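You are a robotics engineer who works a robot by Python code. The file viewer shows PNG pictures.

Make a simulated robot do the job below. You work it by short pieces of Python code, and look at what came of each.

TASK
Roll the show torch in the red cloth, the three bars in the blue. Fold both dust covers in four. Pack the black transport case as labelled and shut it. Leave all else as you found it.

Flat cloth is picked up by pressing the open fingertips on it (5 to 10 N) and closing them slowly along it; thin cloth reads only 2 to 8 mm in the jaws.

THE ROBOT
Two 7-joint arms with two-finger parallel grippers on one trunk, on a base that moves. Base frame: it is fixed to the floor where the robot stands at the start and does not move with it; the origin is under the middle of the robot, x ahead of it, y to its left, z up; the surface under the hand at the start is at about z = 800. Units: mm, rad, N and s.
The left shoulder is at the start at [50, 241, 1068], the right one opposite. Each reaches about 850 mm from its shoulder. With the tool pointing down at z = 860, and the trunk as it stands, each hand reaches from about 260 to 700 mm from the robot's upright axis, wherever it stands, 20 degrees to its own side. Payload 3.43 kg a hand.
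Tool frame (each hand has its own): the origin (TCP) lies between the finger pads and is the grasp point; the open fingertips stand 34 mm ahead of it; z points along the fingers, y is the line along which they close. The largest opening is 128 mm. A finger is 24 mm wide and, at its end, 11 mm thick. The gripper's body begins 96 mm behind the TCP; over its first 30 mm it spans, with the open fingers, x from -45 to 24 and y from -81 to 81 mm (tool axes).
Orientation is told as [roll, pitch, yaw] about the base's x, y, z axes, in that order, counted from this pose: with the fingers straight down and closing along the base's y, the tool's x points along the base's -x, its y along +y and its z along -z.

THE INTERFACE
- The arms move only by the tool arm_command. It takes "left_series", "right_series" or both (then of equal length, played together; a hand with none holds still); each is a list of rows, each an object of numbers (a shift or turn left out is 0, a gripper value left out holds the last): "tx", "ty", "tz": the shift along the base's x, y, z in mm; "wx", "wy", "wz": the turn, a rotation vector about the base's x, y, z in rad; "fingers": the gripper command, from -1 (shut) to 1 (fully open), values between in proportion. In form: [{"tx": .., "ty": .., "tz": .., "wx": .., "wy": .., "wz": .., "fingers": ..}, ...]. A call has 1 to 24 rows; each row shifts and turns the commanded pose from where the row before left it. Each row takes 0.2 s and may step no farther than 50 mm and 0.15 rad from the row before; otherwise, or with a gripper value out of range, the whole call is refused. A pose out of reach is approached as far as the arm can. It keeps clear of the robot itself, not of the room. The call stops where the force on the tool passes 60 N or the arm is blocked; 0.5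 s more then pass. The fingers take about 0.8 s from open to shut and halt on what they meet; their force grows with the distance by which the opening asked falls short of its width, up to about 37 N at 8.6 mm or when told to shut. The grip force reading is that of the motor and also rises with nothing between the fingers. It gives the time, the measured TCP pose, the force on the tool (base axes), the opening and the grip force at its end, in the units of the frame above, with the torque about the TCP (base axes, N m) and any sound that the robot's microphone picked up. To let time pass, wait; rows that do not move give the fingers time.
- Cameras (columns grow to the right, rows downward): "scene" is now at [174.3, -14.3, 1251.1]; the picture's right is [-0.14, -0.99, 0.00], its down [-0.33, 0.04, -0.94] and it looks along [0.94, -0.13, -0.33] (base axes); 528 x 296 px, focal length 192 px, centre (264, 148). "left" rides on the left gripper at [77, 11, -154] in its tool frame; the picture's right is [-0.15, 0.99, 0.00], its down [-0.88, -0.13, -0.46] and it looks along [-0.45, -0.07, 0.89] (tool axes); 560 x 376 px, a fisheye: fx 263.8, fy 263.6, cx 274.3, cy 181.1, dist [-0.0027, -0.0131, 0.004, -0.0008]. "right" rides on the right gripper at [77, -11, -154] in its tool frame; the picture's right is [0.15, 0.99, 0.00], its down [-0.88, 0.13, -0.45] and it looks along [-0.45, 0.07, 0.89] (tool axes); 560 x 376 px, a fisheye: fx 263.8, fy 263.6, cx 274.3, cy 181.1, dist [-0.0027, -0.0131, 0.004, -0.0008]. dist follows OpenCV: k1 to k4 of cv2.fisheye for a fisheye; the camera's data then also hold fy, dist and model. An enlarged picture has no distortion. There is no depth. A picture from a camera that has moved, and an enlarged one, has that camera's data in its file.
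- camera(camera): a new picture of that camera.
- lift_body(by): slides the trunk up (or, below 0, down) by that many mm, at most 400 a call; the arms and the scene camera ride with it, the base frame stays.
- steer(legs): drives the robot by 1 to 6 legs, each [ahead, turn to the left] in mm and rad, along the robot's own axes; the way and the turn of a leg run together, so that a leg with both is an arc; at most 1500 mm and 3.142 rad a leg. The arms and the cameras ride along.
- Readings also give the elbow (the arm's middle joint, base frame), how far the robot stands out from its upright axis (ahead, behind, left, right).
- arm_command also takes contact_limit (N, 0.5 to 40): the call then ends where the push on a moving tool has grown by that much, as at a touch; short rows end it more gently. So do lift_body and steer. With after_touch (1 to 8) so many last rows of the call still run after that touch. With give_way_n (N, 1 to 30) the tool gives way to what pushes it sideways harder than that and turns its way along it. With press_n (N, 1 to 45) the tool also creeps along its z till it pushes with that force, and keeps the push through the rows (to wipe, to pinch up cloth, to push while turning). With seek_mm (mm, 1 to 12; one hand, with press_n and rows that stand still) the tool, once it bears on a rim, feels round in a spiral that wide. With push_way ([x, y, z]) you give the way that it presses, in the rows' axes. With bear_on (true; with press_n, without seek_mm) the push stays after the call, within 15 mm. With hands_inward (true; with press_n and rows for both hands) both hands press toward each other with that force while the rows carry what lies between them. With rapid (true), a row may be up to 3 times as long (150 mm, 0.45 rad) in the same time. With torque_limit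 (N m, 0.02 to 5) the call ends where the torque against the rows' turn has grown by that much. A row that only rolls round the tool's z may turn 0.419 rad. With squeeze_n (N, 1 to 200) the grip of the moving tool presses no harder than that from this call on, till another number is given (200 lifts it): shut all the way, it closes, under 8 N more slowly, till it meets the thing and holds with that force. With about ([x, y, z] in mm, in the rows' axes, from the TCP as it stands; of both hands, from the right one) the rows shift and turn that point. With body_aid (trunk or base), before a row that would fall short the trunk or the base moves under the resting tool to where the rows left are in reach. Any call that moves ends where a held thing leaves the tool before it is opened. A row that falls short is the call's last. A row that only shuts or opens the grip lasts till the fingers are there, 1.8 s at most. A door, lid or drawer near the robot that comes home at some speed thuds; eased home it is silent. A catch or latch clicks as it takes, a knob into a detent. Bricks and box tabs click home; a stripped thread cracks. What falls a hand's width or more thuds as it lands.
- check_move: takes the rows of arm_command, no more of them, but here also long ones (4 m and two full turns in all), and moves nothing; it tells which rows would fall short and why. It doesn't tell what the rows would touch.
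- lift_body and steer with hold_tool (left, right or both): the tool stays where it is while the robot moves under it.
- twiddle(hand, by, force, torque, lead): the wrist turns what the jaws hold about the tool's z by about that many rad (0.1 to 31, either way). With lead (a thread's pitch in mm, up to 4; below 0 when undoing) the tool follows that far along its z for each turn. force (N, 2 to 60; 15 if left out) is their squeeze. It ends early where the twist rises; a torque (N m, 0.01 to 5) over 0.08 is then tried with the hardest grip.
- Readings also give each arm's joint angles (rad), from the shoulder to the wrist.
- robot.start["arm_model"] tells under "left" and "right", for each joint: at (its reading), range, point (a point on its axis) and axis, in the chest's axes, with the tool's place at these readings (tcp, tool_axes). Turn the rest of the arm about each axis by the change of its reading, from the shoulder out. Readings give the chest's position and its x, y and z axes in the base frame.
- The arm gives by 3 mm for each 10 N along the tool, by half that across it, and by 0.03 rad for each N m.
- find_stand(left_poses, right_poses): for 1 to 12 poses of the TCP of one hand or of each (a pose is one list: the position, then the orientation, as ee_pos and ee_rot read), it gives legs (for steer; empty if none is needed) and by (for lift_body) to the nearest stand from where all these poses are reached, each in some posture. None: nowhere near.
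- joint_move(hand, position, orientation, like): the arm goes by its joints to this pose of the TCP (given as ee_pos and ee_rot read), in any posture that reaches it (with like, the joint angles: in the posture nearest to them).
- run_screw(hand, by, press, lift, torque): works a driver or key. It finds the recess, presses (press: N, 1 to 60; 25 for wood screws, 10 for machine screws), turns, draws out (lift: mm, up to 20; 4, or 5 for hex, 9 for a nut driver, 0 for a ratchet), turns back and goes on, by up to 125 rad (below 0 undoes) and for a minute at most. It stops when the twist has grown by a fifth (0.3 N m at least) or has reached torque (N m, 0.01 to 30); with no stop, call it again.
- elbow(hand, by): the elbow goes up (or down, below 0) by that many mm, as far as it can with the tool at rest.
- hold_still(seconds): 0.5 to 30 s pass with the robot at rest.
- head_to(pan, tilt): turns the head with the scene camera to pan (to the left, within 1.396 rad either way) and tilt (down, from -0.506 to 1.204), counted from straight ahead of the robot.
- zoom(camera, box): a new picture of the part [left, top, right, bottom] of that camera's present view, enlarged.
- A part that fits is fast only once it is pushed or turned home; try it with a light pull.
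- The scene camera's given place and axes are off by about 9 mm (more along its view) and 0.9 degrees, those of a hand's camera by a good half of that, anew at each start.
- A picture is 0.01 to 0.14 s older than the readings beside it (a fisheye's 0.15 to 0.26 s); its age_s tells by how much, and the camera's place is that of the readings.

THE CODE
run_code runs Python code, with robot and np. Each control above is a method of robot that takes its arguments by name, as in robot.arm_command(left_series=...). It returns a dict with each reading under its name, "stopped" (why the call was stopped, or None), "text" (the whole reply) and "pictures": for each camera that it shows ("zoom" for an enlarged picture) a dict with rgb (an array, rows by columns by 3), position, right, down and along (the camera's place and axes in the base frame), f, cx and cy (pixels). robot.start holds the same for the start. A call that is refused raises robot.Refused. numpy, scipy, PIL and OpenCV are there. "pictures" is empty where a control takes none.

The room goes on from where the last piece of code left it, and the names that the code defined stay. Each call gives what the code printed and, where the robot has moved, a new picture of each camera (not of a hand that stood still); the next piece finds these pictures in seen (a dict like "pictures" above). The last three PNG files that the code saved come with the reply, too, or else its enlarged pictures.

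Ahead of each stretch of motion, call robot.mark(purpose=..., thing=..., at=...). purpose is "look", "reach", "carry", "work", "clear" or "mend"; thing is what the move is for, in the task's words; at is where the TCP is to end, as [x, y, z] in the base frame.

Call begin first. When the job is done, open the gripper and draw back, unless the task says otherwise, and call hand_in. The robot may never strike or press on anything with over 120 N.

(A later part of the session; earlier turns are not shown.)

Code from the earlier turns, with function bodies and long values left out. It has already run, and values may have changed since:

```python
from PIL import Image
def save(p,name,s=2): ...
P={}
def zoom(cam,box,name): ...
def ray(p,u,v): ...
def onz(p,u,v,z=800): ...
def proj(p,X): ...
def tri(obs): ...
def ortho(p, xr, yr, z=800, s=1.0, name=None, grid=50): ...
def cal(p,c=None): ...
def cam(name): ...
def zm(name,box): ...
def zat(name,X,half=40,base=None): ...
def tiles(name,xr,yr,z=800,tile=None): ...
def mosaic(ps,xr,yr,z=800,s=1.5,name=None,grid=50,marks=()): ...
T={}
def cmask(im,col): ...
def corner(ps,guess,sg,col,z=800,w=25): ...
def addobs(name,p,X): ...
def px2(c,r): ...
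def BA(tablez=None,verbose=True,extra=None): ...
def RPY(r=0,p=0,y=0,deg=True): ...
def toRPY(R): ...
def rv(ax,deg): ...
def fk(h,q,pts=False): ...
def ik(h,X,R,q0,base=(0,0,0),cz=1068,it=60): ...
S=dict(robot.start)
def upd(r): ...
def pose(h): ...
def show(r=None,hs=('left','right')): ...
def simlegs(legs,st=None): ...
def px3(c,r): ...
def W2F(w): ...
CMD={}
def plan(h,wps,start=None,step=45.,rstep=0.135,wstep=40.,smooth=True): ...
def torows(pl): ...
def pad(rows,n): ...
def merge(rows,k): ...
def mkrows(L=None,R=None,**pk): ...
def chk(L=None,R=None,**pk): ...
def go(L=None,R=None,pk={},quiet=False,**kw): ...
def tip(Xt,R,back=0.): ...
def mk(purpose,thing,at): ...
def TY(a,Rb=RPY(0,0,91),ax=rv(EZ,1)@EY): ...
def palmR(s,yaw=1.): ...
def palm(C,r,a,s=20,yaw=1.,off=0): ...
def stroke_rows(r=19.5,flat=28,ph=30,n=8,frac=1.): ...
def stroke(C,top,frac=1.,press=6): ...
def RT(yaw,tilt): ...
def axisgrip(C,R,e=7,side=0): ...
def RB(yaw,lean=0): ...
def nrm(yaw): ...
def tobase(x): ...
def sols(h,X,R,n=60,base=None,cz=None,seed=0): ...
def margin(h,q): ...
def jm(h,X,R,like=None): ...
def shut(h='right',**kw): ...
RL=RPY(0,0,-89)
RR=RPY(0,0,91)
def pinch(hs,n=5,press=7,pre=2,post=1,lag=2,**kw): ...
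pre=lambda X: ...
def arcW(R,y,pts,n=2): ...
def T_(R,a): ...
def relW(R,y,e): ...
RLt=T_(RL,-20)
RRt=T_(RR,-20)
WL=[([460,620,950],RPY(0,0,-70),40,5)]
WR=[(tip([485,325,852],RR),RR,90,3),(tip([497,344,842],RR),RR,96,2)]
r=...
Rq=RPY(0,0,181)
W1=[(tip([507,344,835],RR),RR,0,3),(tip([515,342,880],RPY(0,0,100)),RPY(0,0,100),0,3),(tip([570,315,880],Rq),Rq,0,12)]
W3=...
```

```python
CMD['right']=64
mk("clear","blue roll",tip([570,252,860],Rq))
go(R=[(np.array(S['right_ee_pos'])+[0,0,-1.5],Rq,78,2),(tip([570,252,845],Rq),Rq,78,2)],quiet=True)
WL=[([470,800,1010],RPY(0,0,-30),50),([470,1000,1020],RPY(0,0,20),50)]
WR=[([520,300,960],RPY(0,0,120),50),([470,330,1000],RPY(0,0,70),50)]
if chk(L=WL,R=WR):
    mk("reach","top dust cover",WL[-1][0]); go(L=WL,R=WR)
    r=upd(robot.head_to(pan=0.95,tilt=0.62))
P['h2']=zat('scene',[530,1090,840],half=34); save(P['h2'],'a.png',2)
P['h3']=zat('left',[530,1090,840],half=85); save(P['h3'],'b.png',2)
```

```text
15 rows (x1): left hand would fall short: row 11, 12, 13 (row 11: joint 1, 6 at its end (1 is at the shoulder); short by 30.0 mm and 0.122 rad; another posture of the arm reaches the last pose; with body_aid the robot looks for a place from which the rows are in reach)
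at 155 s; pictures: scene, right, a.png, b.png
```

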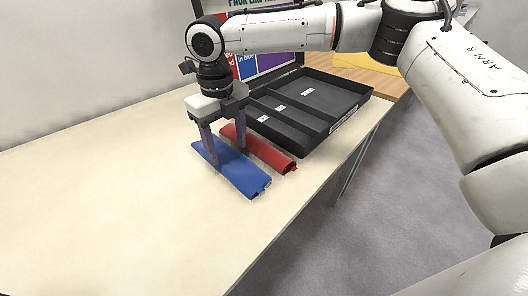

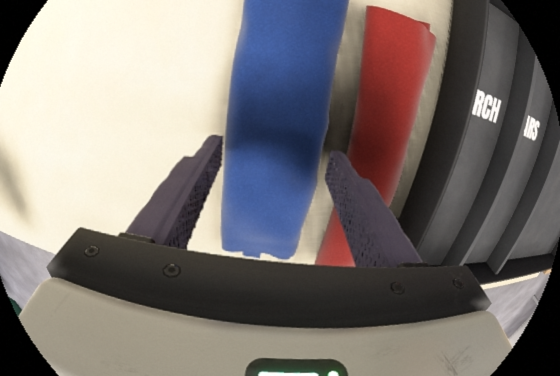

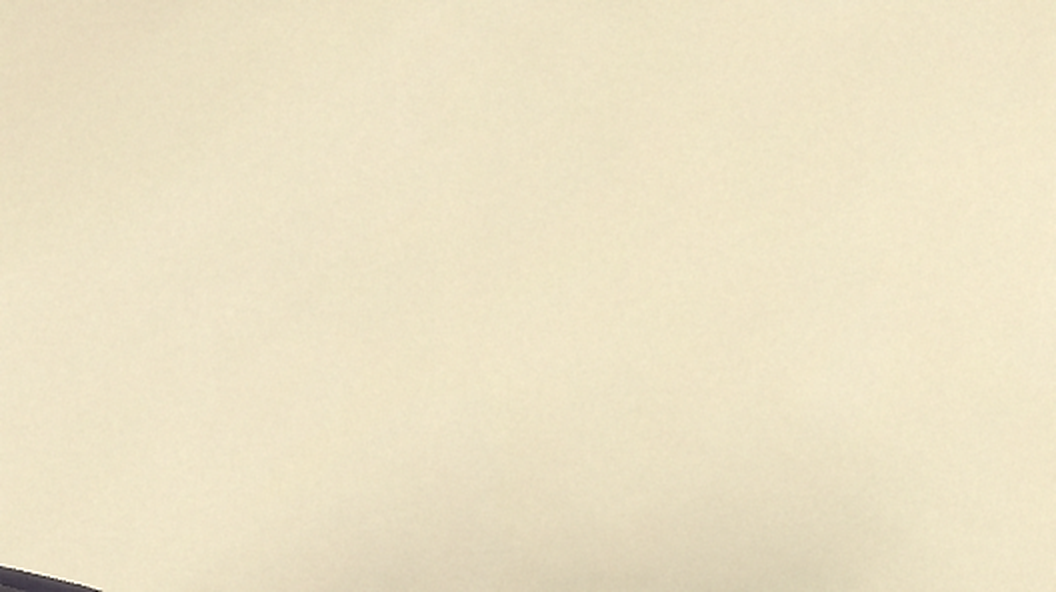

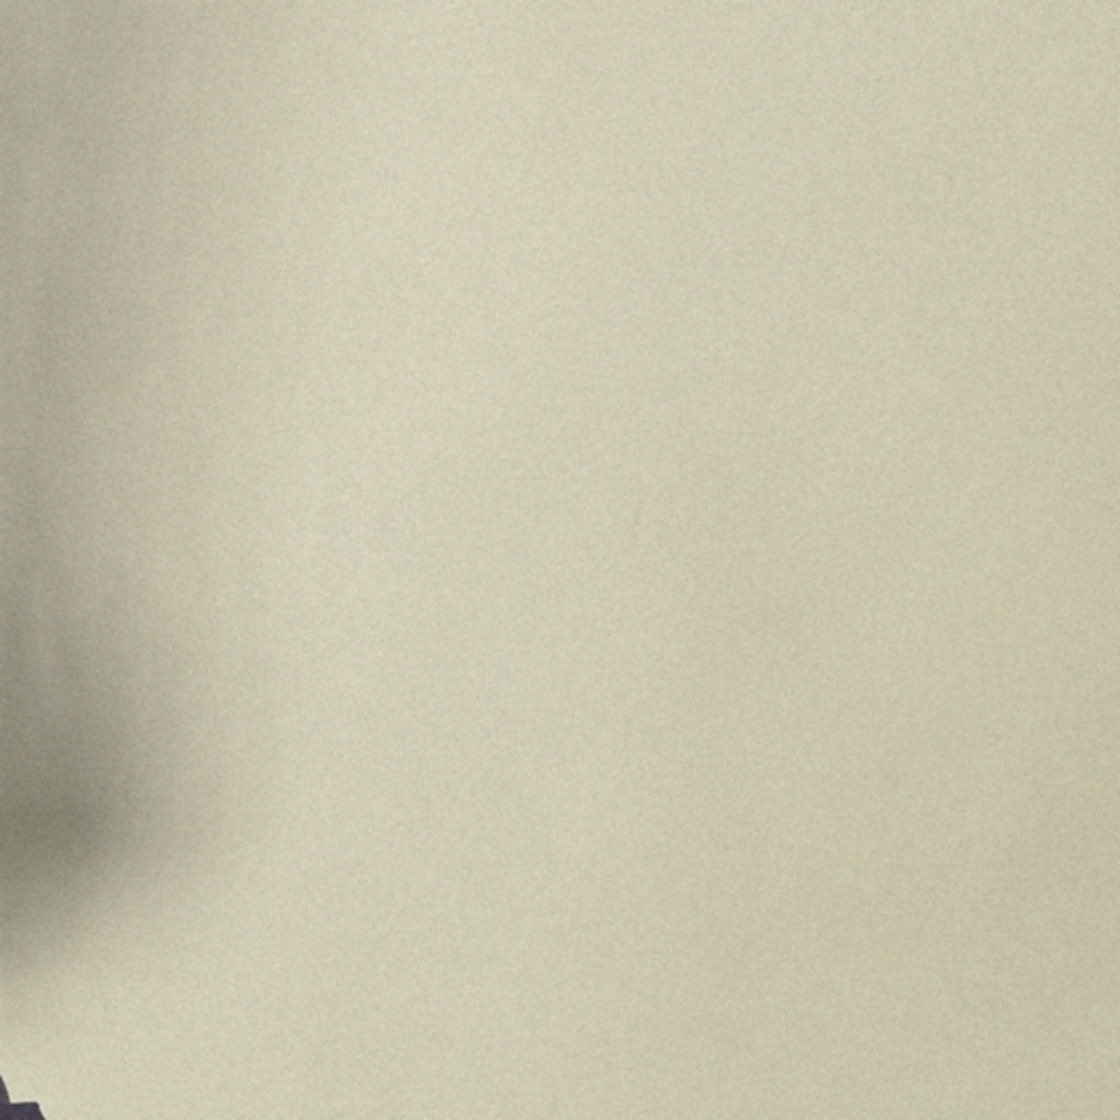

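```python
hs,hl,hr=cal(P['heap_scene']),cal(P['heap_left']),cal(P['heap_right']); z1=cal(P['z1'])
print('c1',tri([(hs,183.5,196),(hl,406,216)]),tri([(hs,183.5,196),(hl,406,216),(hr,402,240)]))
print('c2',tri([(hs,458.5,227.5),(hl,91,49)]))
print('c3',tri([(hs,118.5,118),(hl,477,384)]))
print('c4',tri([(hs,116,198),(hl,523,292)]))
print('kink',tri([(hs,229,113),(hl,327,309),(hr,297,319)]))
print('edge end',tri([(hs,324,172),(hl,240,186),(hr,228,172)]))
for n,k,box in [('a','heap_scene',(100,80,360,260)),('b','heap_left',(230,120,480,370)),('c','heap_right',(220,130,470,380))]:
    im=Image.fromarray(P[k]['rgb'].astype(np.uint8)).crop(box); im=im.resize((im.width*4,im.height*4),Image.LANCZOS)
    im=Image.fromarray((255*(np.asarray(im)/255.)**0.65).astype(np.uint8)); im.save(n+'.png')
```

```text
c1 (array([ 473.75546059, 1103.06723891,  839.21850633]), [0.7, 0.7]) (array([ 473.63129605, 1103.11765016,  839.53115135]), [0.8, 0.8, 0.5])
c2 (array([543.27241779, 957.05389635, 802.11133846]), [0.4, 0.4])
c3 (array([ 510.77083813, 1194.95181152,  850.25374613]), [1.6, 1.6])
c4 (array([ 483.14532526, 1196.45537355,  802.45268318]), [0.2, 0.2])
kink (array([ 524.60148911, 1104.7355025 ,  865.38249461]), [3.8, 3.4, 1.4])
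edge end (array([ 529.02214577, 1045.54424124,  831.82282555]), [2.7, 3.2, 0.7])
at 155 s; pictures: a.png, b.png, c.png
```

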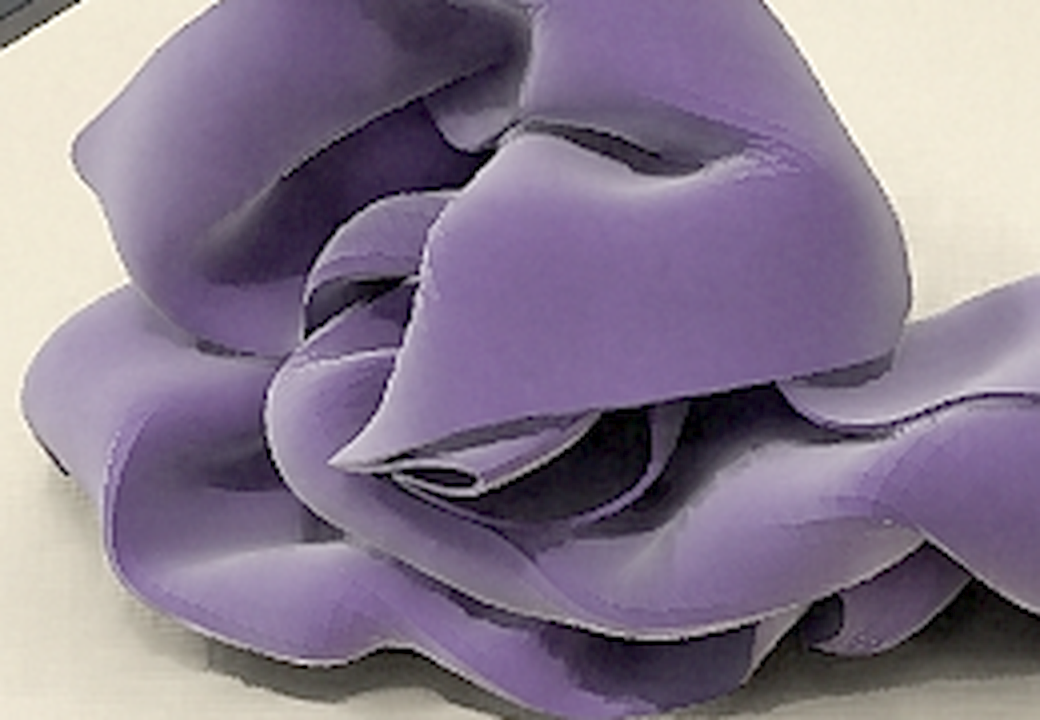

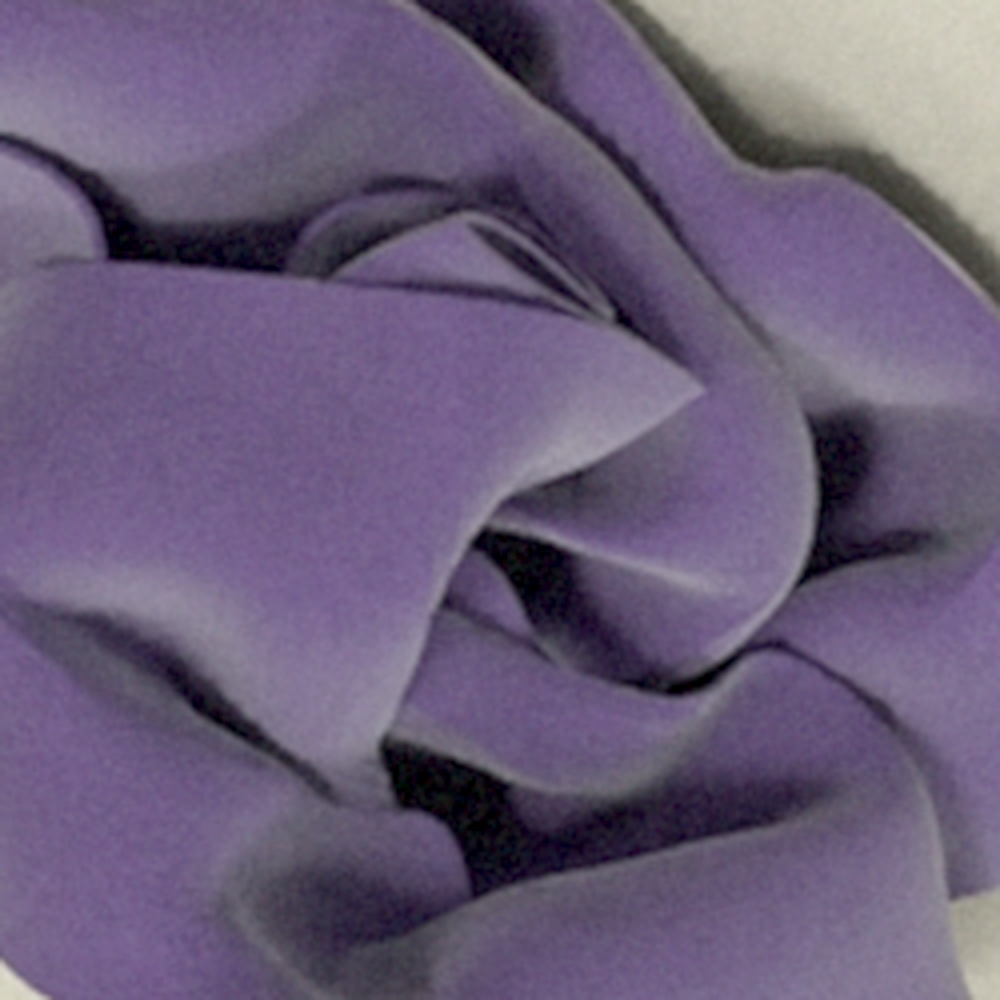

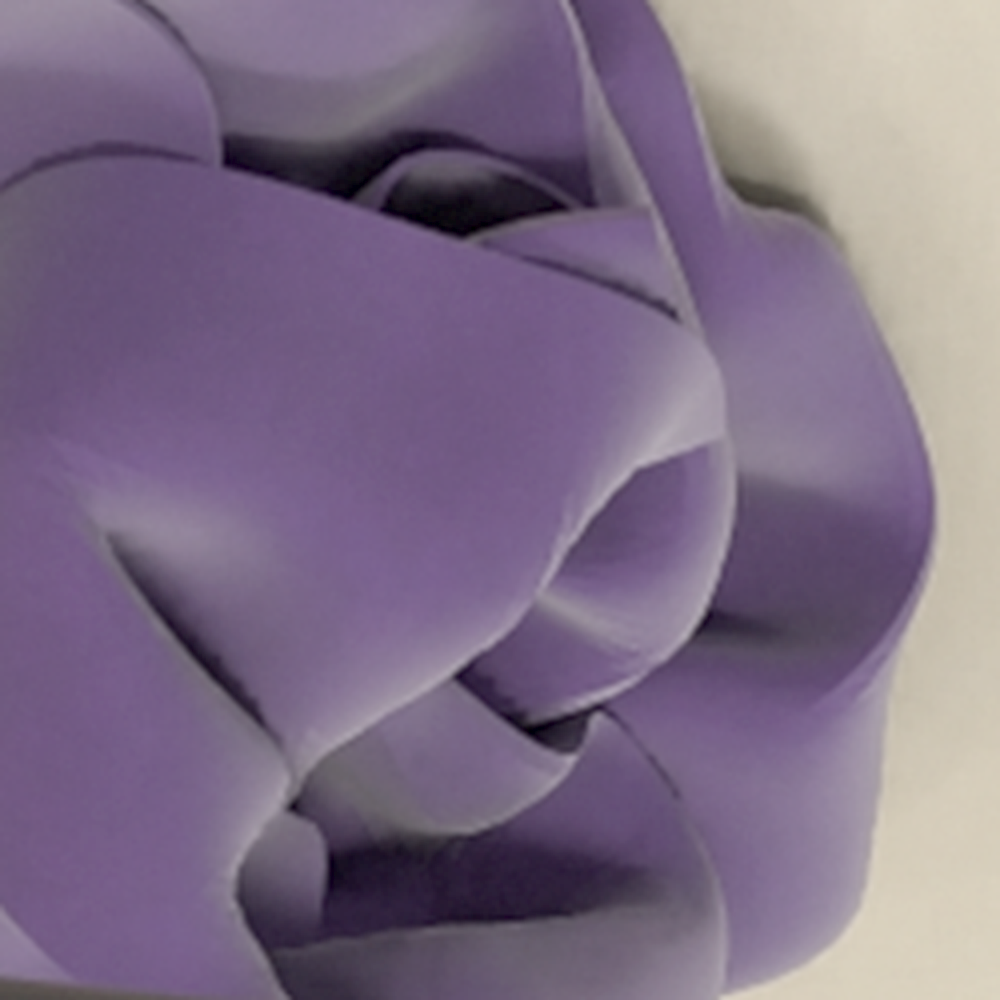

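```python
WL=[([490,800,945],RPY(0,0,-30),40),([505,945,900],RPY(0,0,0),40)]
WR=[([530,275,930],RPY(0,0,140),50),([470,330,940],RPY(0,0,80),50)]
if chk(L=WL,R=WR):
    mk("reach","corner of the top dust cover",WL[-1][0]); go(L=WL,R=WR)
    r=upd(robot.head_to(pan=0.75,tilt=0.65))
    P['h2']=zat('scene',[530,1000,825],half=24); save(P['h2'],'a.png',2)
    P['h3']=zat('left',[540,990,820],half=60); save(P['h3'],'b.png',2)
```

```text
14 rows (x1): every row is in reach
  > left joints allow a turn about the tool's z of: [3.491, -2.443]
  > right joints allow a turn about the tool's z of: [3.665, -2.793]
left [504.7 945.  899.8] rpy [0.4 0.  0.1] F [0.8, 0.4, 0.4] w 40.3 g 0.0 q [ 2.45  1.58 -2.22  1.93  1.64 -1.79  0.49] el [237.0, 1064.0, 1071.0]
right [469.5 329.4 940. ] rpy [-0.4 -0.1 79.7] F [-0.5, -0.1, 0.9] w 50.2 g 0.1 q [ 2.15  0.66 -1.91  1.96  2.   -1.44 -0.33] el [305.0, 78.0, 1205.0]
t 158.3 base [96.9, 527.9, -0.141] chest z 1068.9
at 160 s; pictures: scene, right, left, a.png, b.png
```

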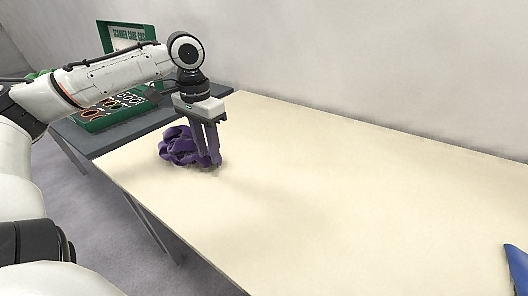

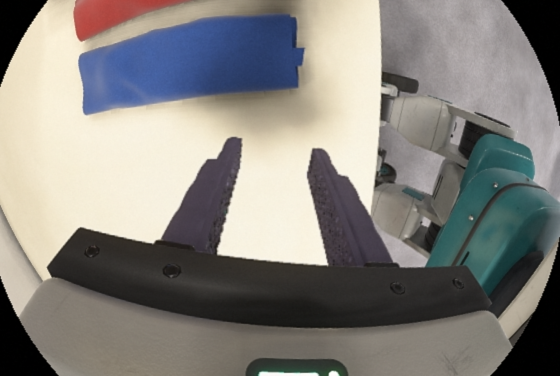

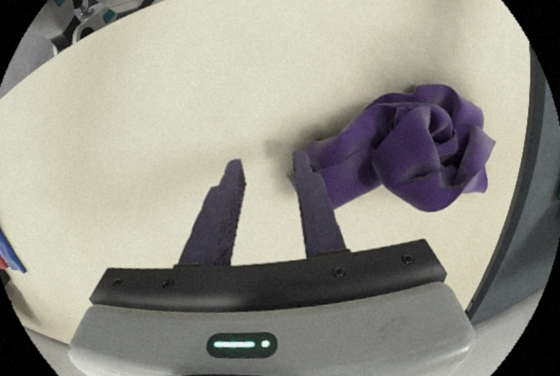

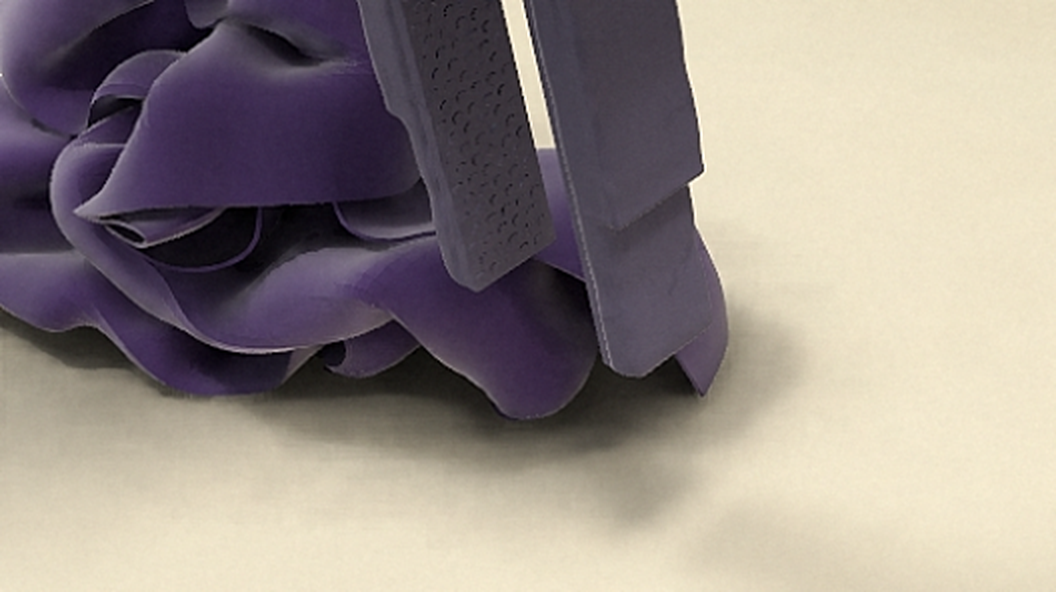

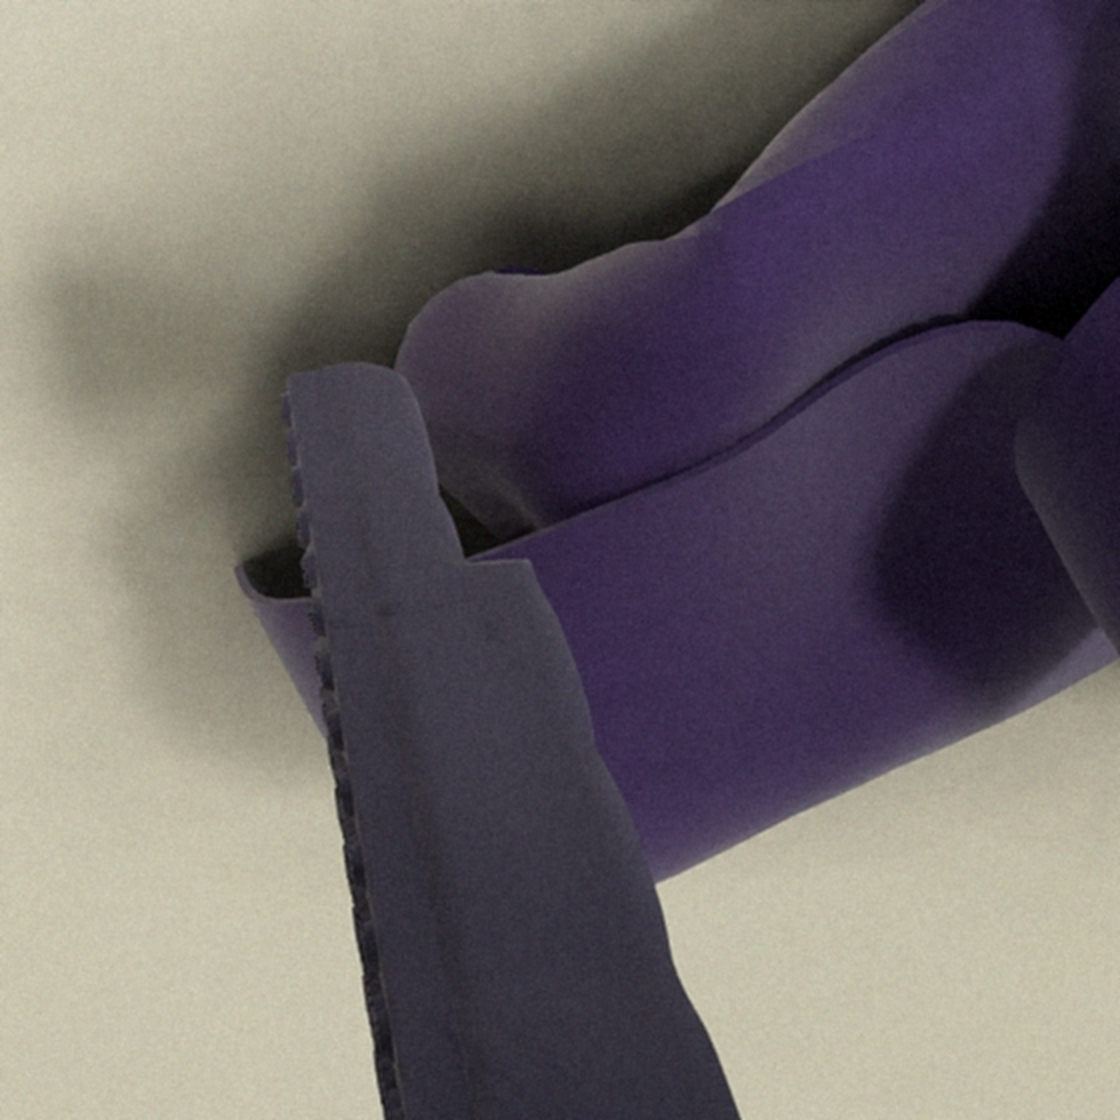

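```python
def curve3(p1,c1,p2,c2):
    c2=np.array(c2,float); t=np.linspace(0,len(c2)-1,200); d=np.stack([np.interp(t,range(len(c2)),c2[:,i]) for i in (0,1)],1); out=[]
    for u in c1:
        r=[tri([(p1,*u),(p2,*v)]) for v in d]; k=np.argmin([x[1][0] for x in r]); out.append(r[k])
    return out
for X,e in curve3(hs,np.array([(917,455),(895,432),(870,410),(845,394),(820,382),(790,371),(760,363),(700,355)])/2,hl,[(91,49),(93,68),(100,88),(113,105),(130,118),(148,126),(165,133),(200,150),(240,157)]): print(X.round(1),e)
print('lobe2',tri([(hs,785/2,497/2),(hl,182,52)]), onz(hs,815/2,470/2,810), onz(hs,826/2,420/2,818))
mosaic(T['R1'],(480,620),(930,1090),z=815,s=6,name='a.png',grid=10)
mosaic([P['h3']],(480,620),(930,1090),z=815,s=6,name='b.png',grid=10)
```

```text
[545.3 958.8 800.2] [0.0, 0.0]
[541.3 960.9 813.1] [0.0, 0.0]
[537.4 964.2 824.7] [0.0, 0.0]
[527.6 961.7 839.9] [0.0, 0.0]
[514.  954.8 857.3] [0.0, 0.0]
[495.7 943.8 878.7] [0.0, 0.0]
[480.  935.2 896. ] [0.0, 0.0]
[508.8 993.8 860.4] [0.1, 0.1]
lobe2 (array([511.56266359, 985.43728069, 801.6529463 ]), [0.1, 0.1]) [519.0204205  976.59586619 810.        ] [533.89288956 981.05046529 818.        ]
at 160 s; pictures: a.png, b.png
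```

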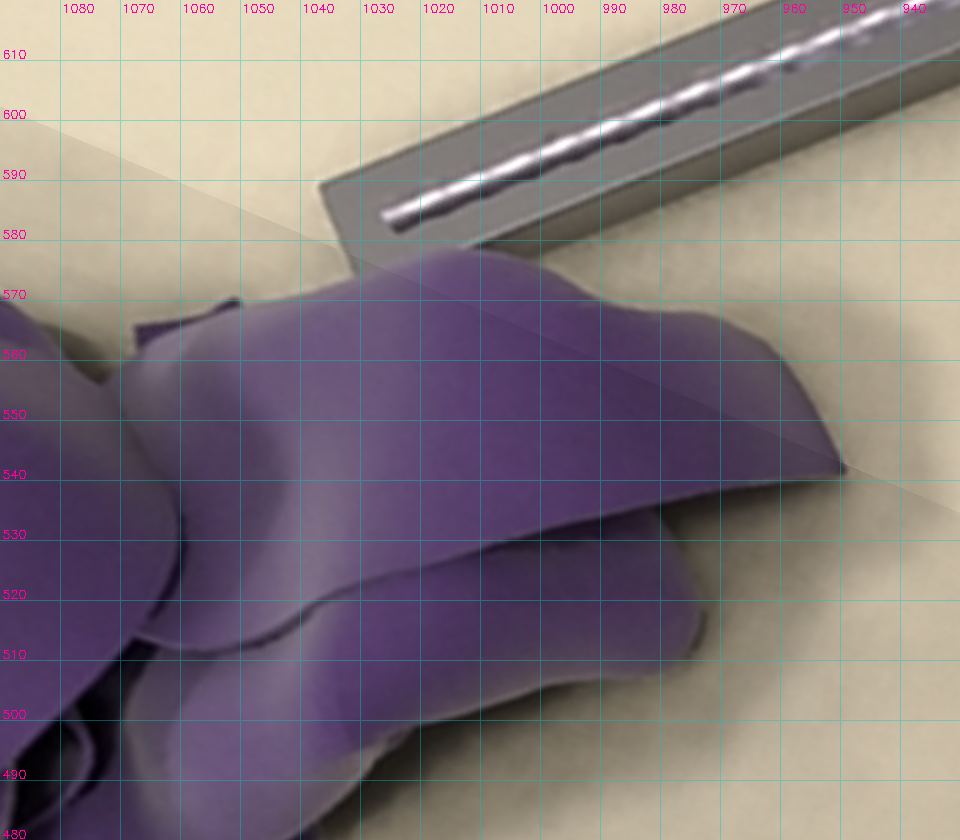

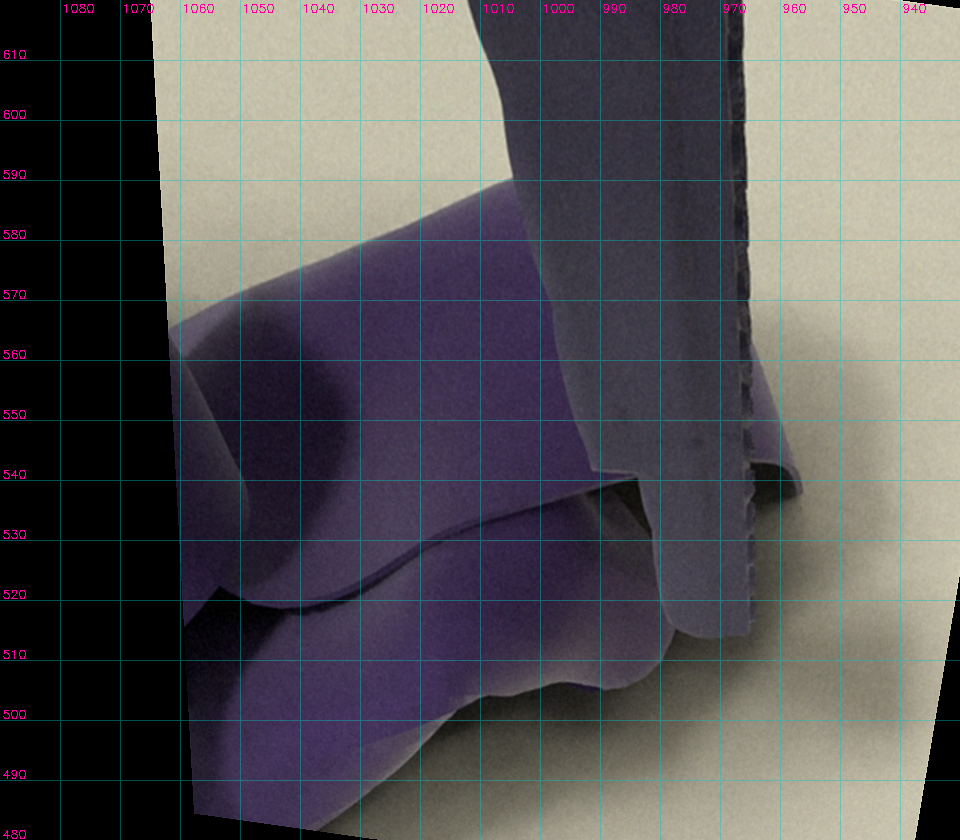

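```python
Rk=RPY(0,0,-15)
mk("reach","corner of the top dust cover",tip([545,953,803],Rk))
go(L=[(tip([542,952,845],Rk),Rk,30,2),(tip([545,953,804],Rk),Rk,30,3)],quiet=True)
mk("work","pinch the cover's corner",tip([547,960,802],Rk))
pinch({'left':(2,7)})
save(zat('scene',[545,965,815],half=22),'a.png',2); save(zm('left',[190,70,370,250]),'b.png',1)
```

```text
> left joints allow a turn about the tool's z of: [3.142, -2.793]
left [547.7 959.  835.4] rpy [  0.3  -0.3 -15.2] F [-1.1, -1.9, 6.6] w 0.0 g 28.8 q [ 2.14  1.48 -2.17  1.76  1.61 -1.52  0.14] el [263.0, 1057.0, 1083.0]
t 164.3 base [96.9, 527.9, -0.141] chest z 1068.0
at 164 s; pictures: scene, left, a.png, b.png
```

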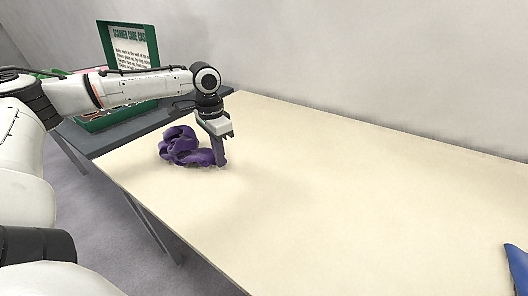

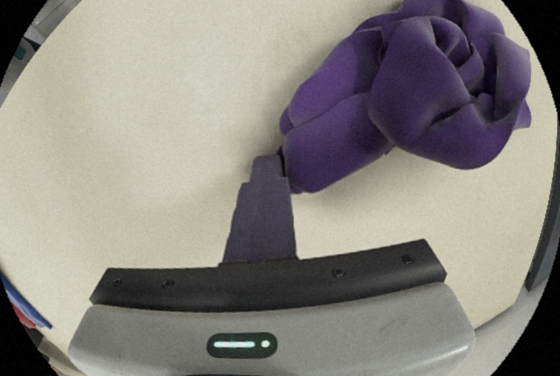

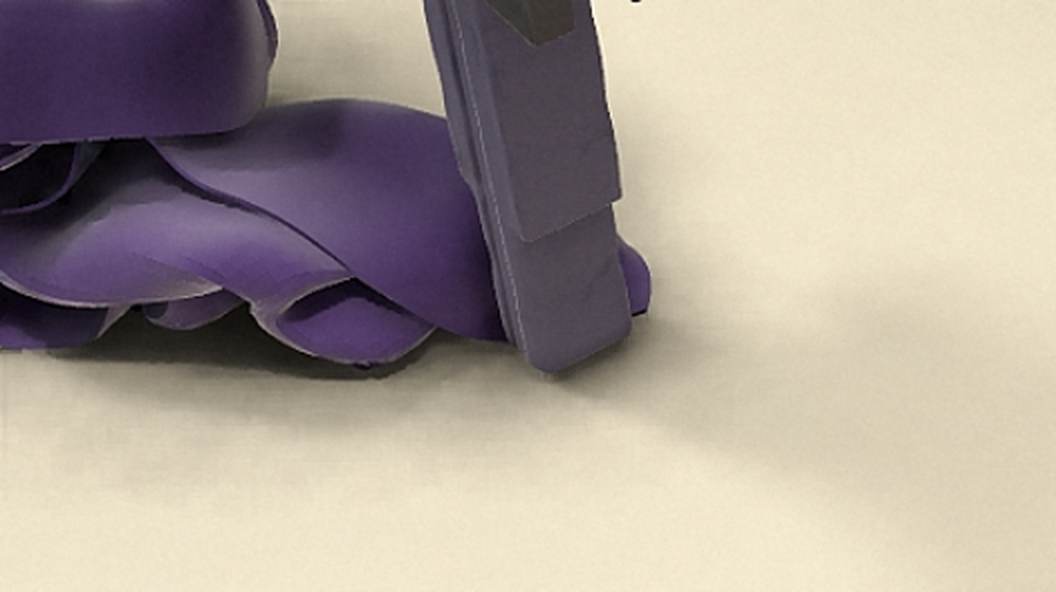

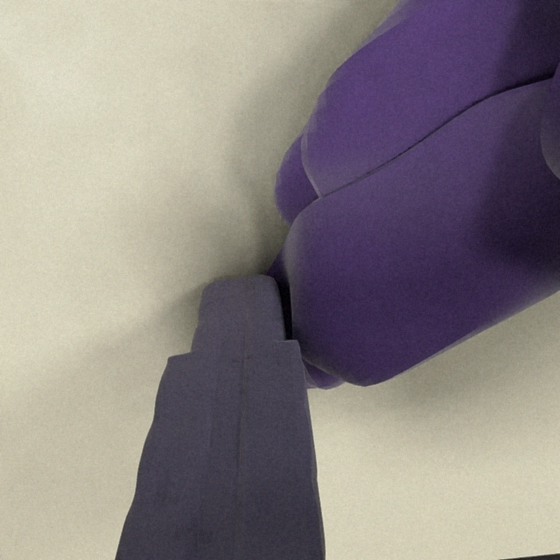

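```python
mk("mend","corner of the top dust cover",tip([545,955,850],Rk))
go(L=[(tip([546,955,825],Rk),Rk,20,2),(tip([540,950,850],Rk),Rk,44,2)])
P['h2']=zat('scene',[545,975,815],half=22); save(P['h2'],'a.png',2)
P['h3']=zat('left',[545,975,815],half=60); save(P['h3'],'b.png',2)
```

```text
> left joints allow a turn about the tool's z of: [3.142, -2.793]
left [539.1 951.3 881.2] rpy [ -0.4   0.1 -15.1] F [0.3, -0.1, -1.5] w 44.1 g 0.0 q [ 2.2   1.49 -2.09  1.78  1.65 -1.67  0.16] el [260.0, 1058.0, 1086.0]
t 165.5 base [96.9, 527.9, -0.141] chest z 1067.9
at 166 s; pictures: scene, left, a.png, b.png
```

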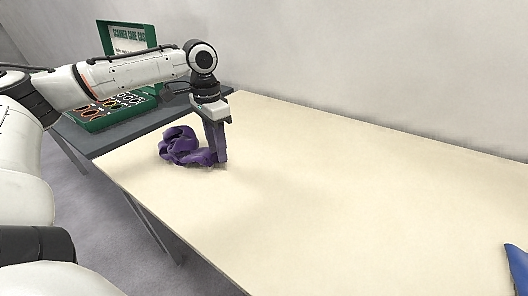

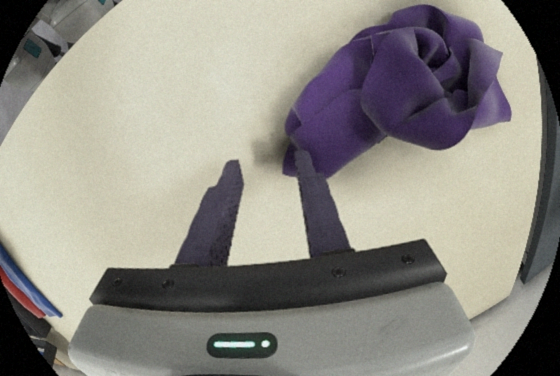

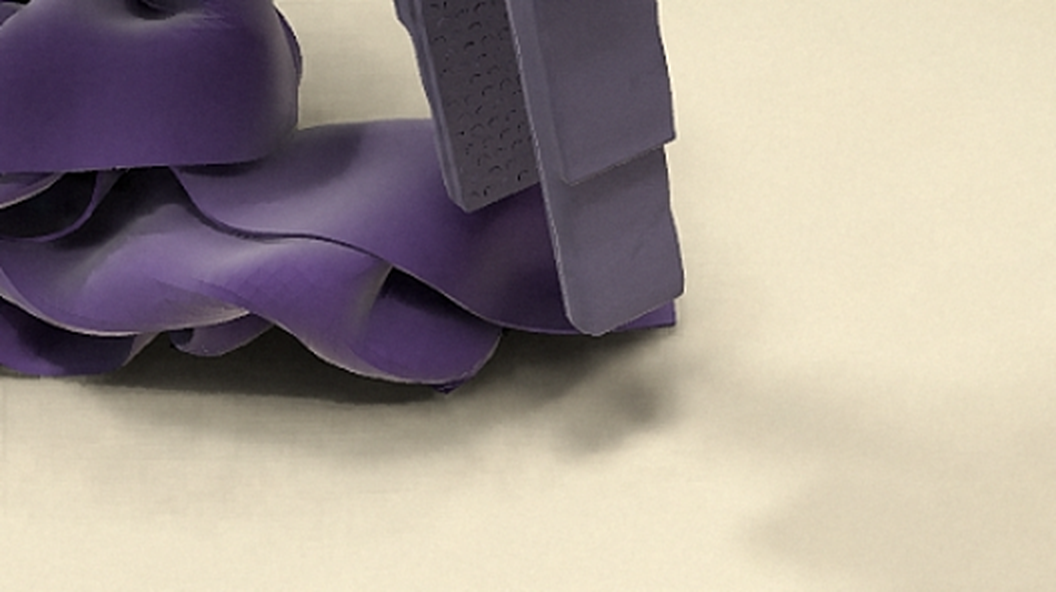

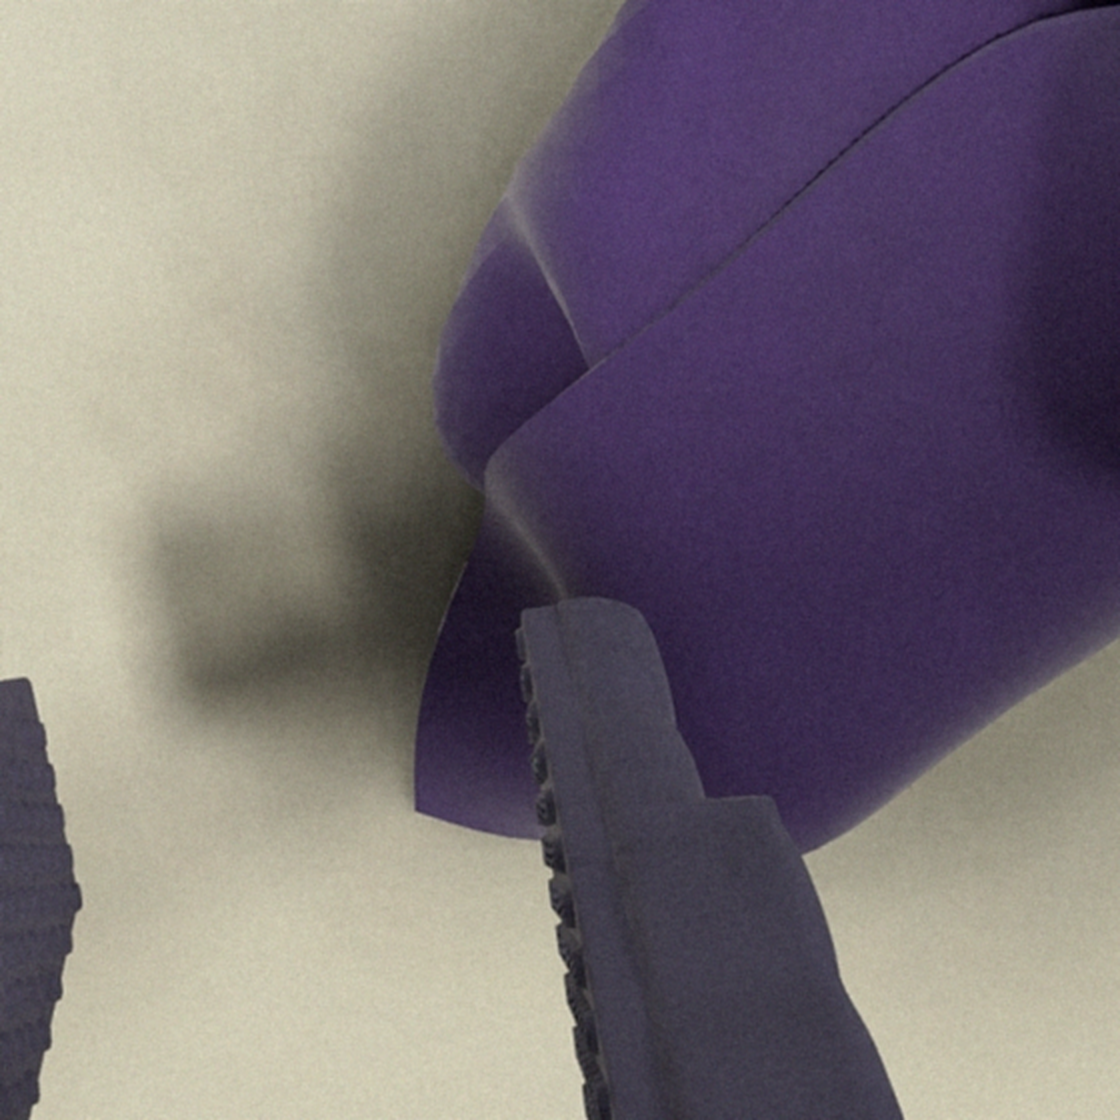

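```python
a,b=cal(P['h2']),cal(P['h3'])
print(tri([(a,338,162),(b,208,405.5)]))
for X,e in curve3(a,np.array([(640,329),(560,331),(500,323),(460,303),(400,268),(340,240)])/2,b,np.array([(416,811),(416,730),(435,650),(470,560),(487,500),(488,460),(520,425),(600,365),(700,280),(850,150)])/2): print(X.round(1),e)
mosaic([P['h3']],(490,610),(930,1040),z=808,s=8,name='b.png',grid=10)
```

```text
(array([568.54203565, 951.01264308, 803.72460883]), [0.9, 0.9])
[559.9 954.6 805.9] [0.1, 0.1]
[545.1 964.8 810.8] [0.1, 0.1]
[534.6 972.4 816.7] [0.0, 0.0]
[527.3 975.2 826.6] [0.0, 0.0]
[520.7 984.9 836.8] [0.0, 0.0]
[515.2 996.5 843.1] [0.0, 0.0]
at 166 s; pictures: b.png
```

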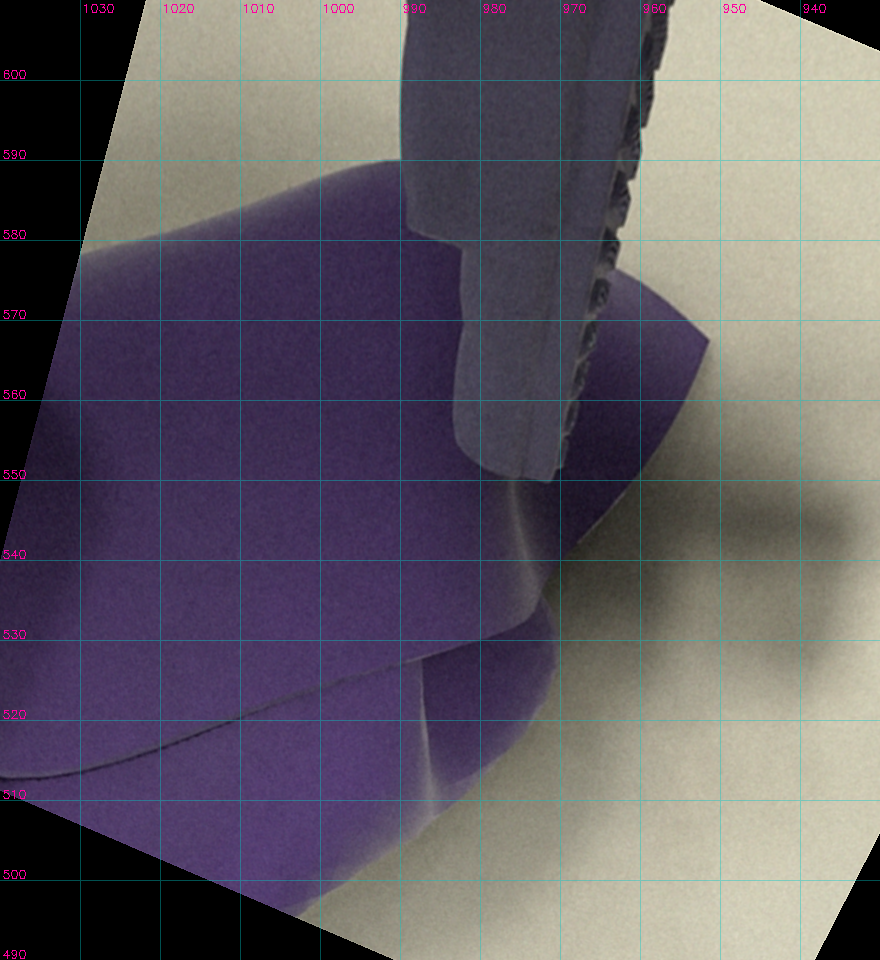

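```python
Rk=RPY(0,0,5)
mk("mend","corner of the top dust cover",tip([566,967,803],Rk))
go(L=[(tip([564,966,846],Rk),Rk,36,2),(tip([566,967,804],Rk),Rk,36,3)],quiet=True)
mk("work","pinch the cover's corner",tip([566,967,802],Rk))
pinch({'left':(0,3)})
save(zat('scene',[560,965,815],half=22),'a.png',2); save(zm('left',[190,70,370,250]),'b.png',1)
```

```text
> left joints allow a turn about the tool's z of: [3.316, -2.443]
left [566.6 968.5 838.3] rpy [0.4 0.  5.2] F [1.6, -0.6, 5.8] w 0.0 g 11.1 q [ 2.05  1.42 -2.09  1.66  1.63 -1.52  0.44] el [279.0, 1052.0, 1088.1]
t 174.3 base [97.0, 527.9, -0.141] chest z 1067.9
at 174 s; pictures: scene, left, a.png, b.png
```

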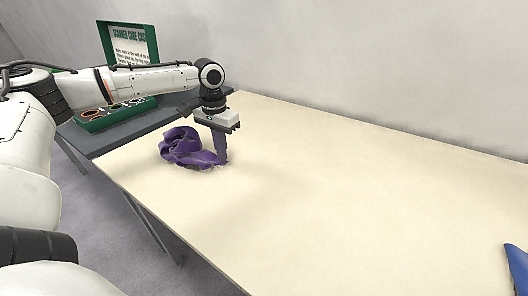

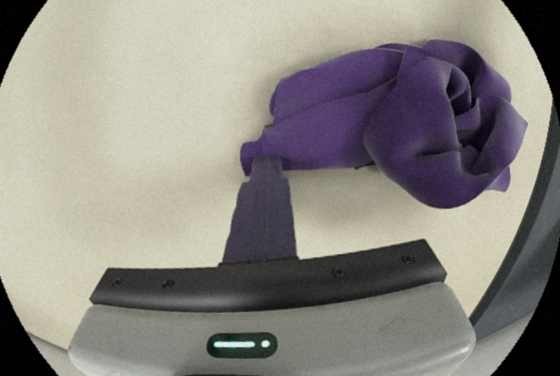

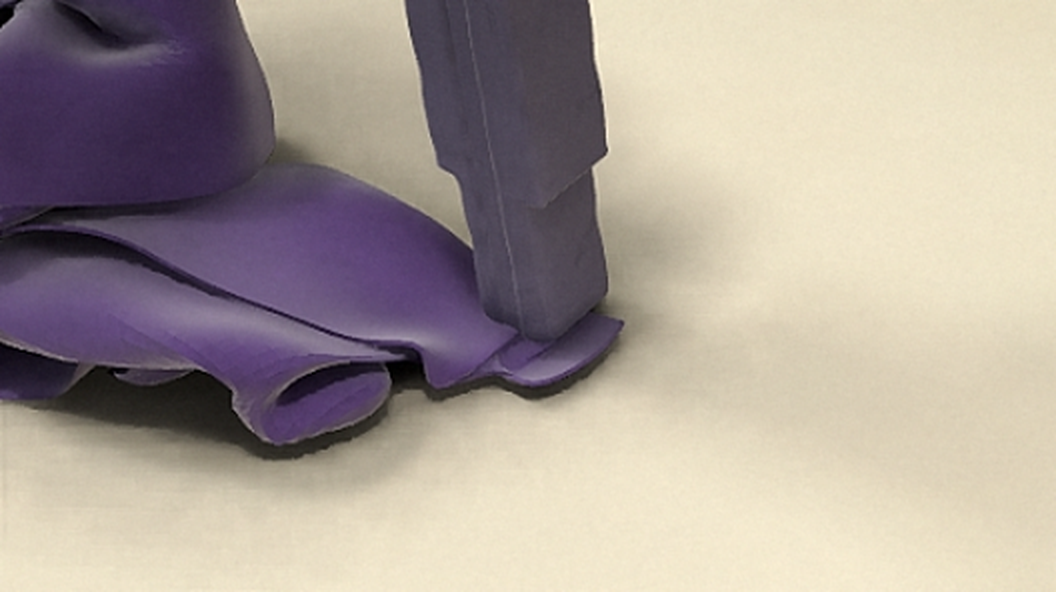

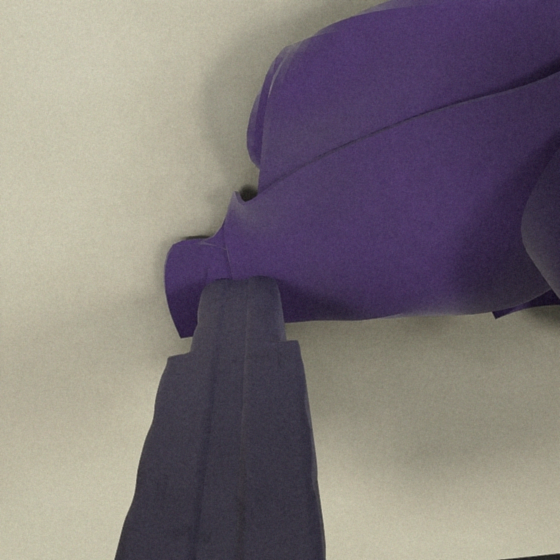

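```python
Rk=RPY(0,0,0)
WL=[(tip([564,972,850],Rk),Rk,20,2),(tip([535,1040,903],Rk),Rk,60,3),(tip([515,1085,905],Rk),Rk,70,2)]
if chk(L=WL):
    mk("mend","top dust cover",WL[-1][0]); go(L=WL)
P['h2']=zat('scene',[530,1110,845],half=24); save(P['h2'],'a.png',2)
P['h3']=zat('left',[530,1110,850],half=90); save(P['h3'],'b.png',2)
```

```text
7 rows (x1): every row is in reach
  > left joints allow a turn about the tool's z of: [2.967, -2.967]
left [ 514.2 1086.7  935.8] rpy [-0.3  0.2 -0.1] F [1.1, 0.5, -0.5] w 69.9 g 0.0 q [ 2.2   1.59 -1.85  1.45  1.52 -1.92 -0.01] el [233.0, 1064.0, 1071.0]
t 176.1 base [96.9, 527.9, -0.141] chest z 1068.0
at 176 s; pictures: scene, left, a.png, b.png
```

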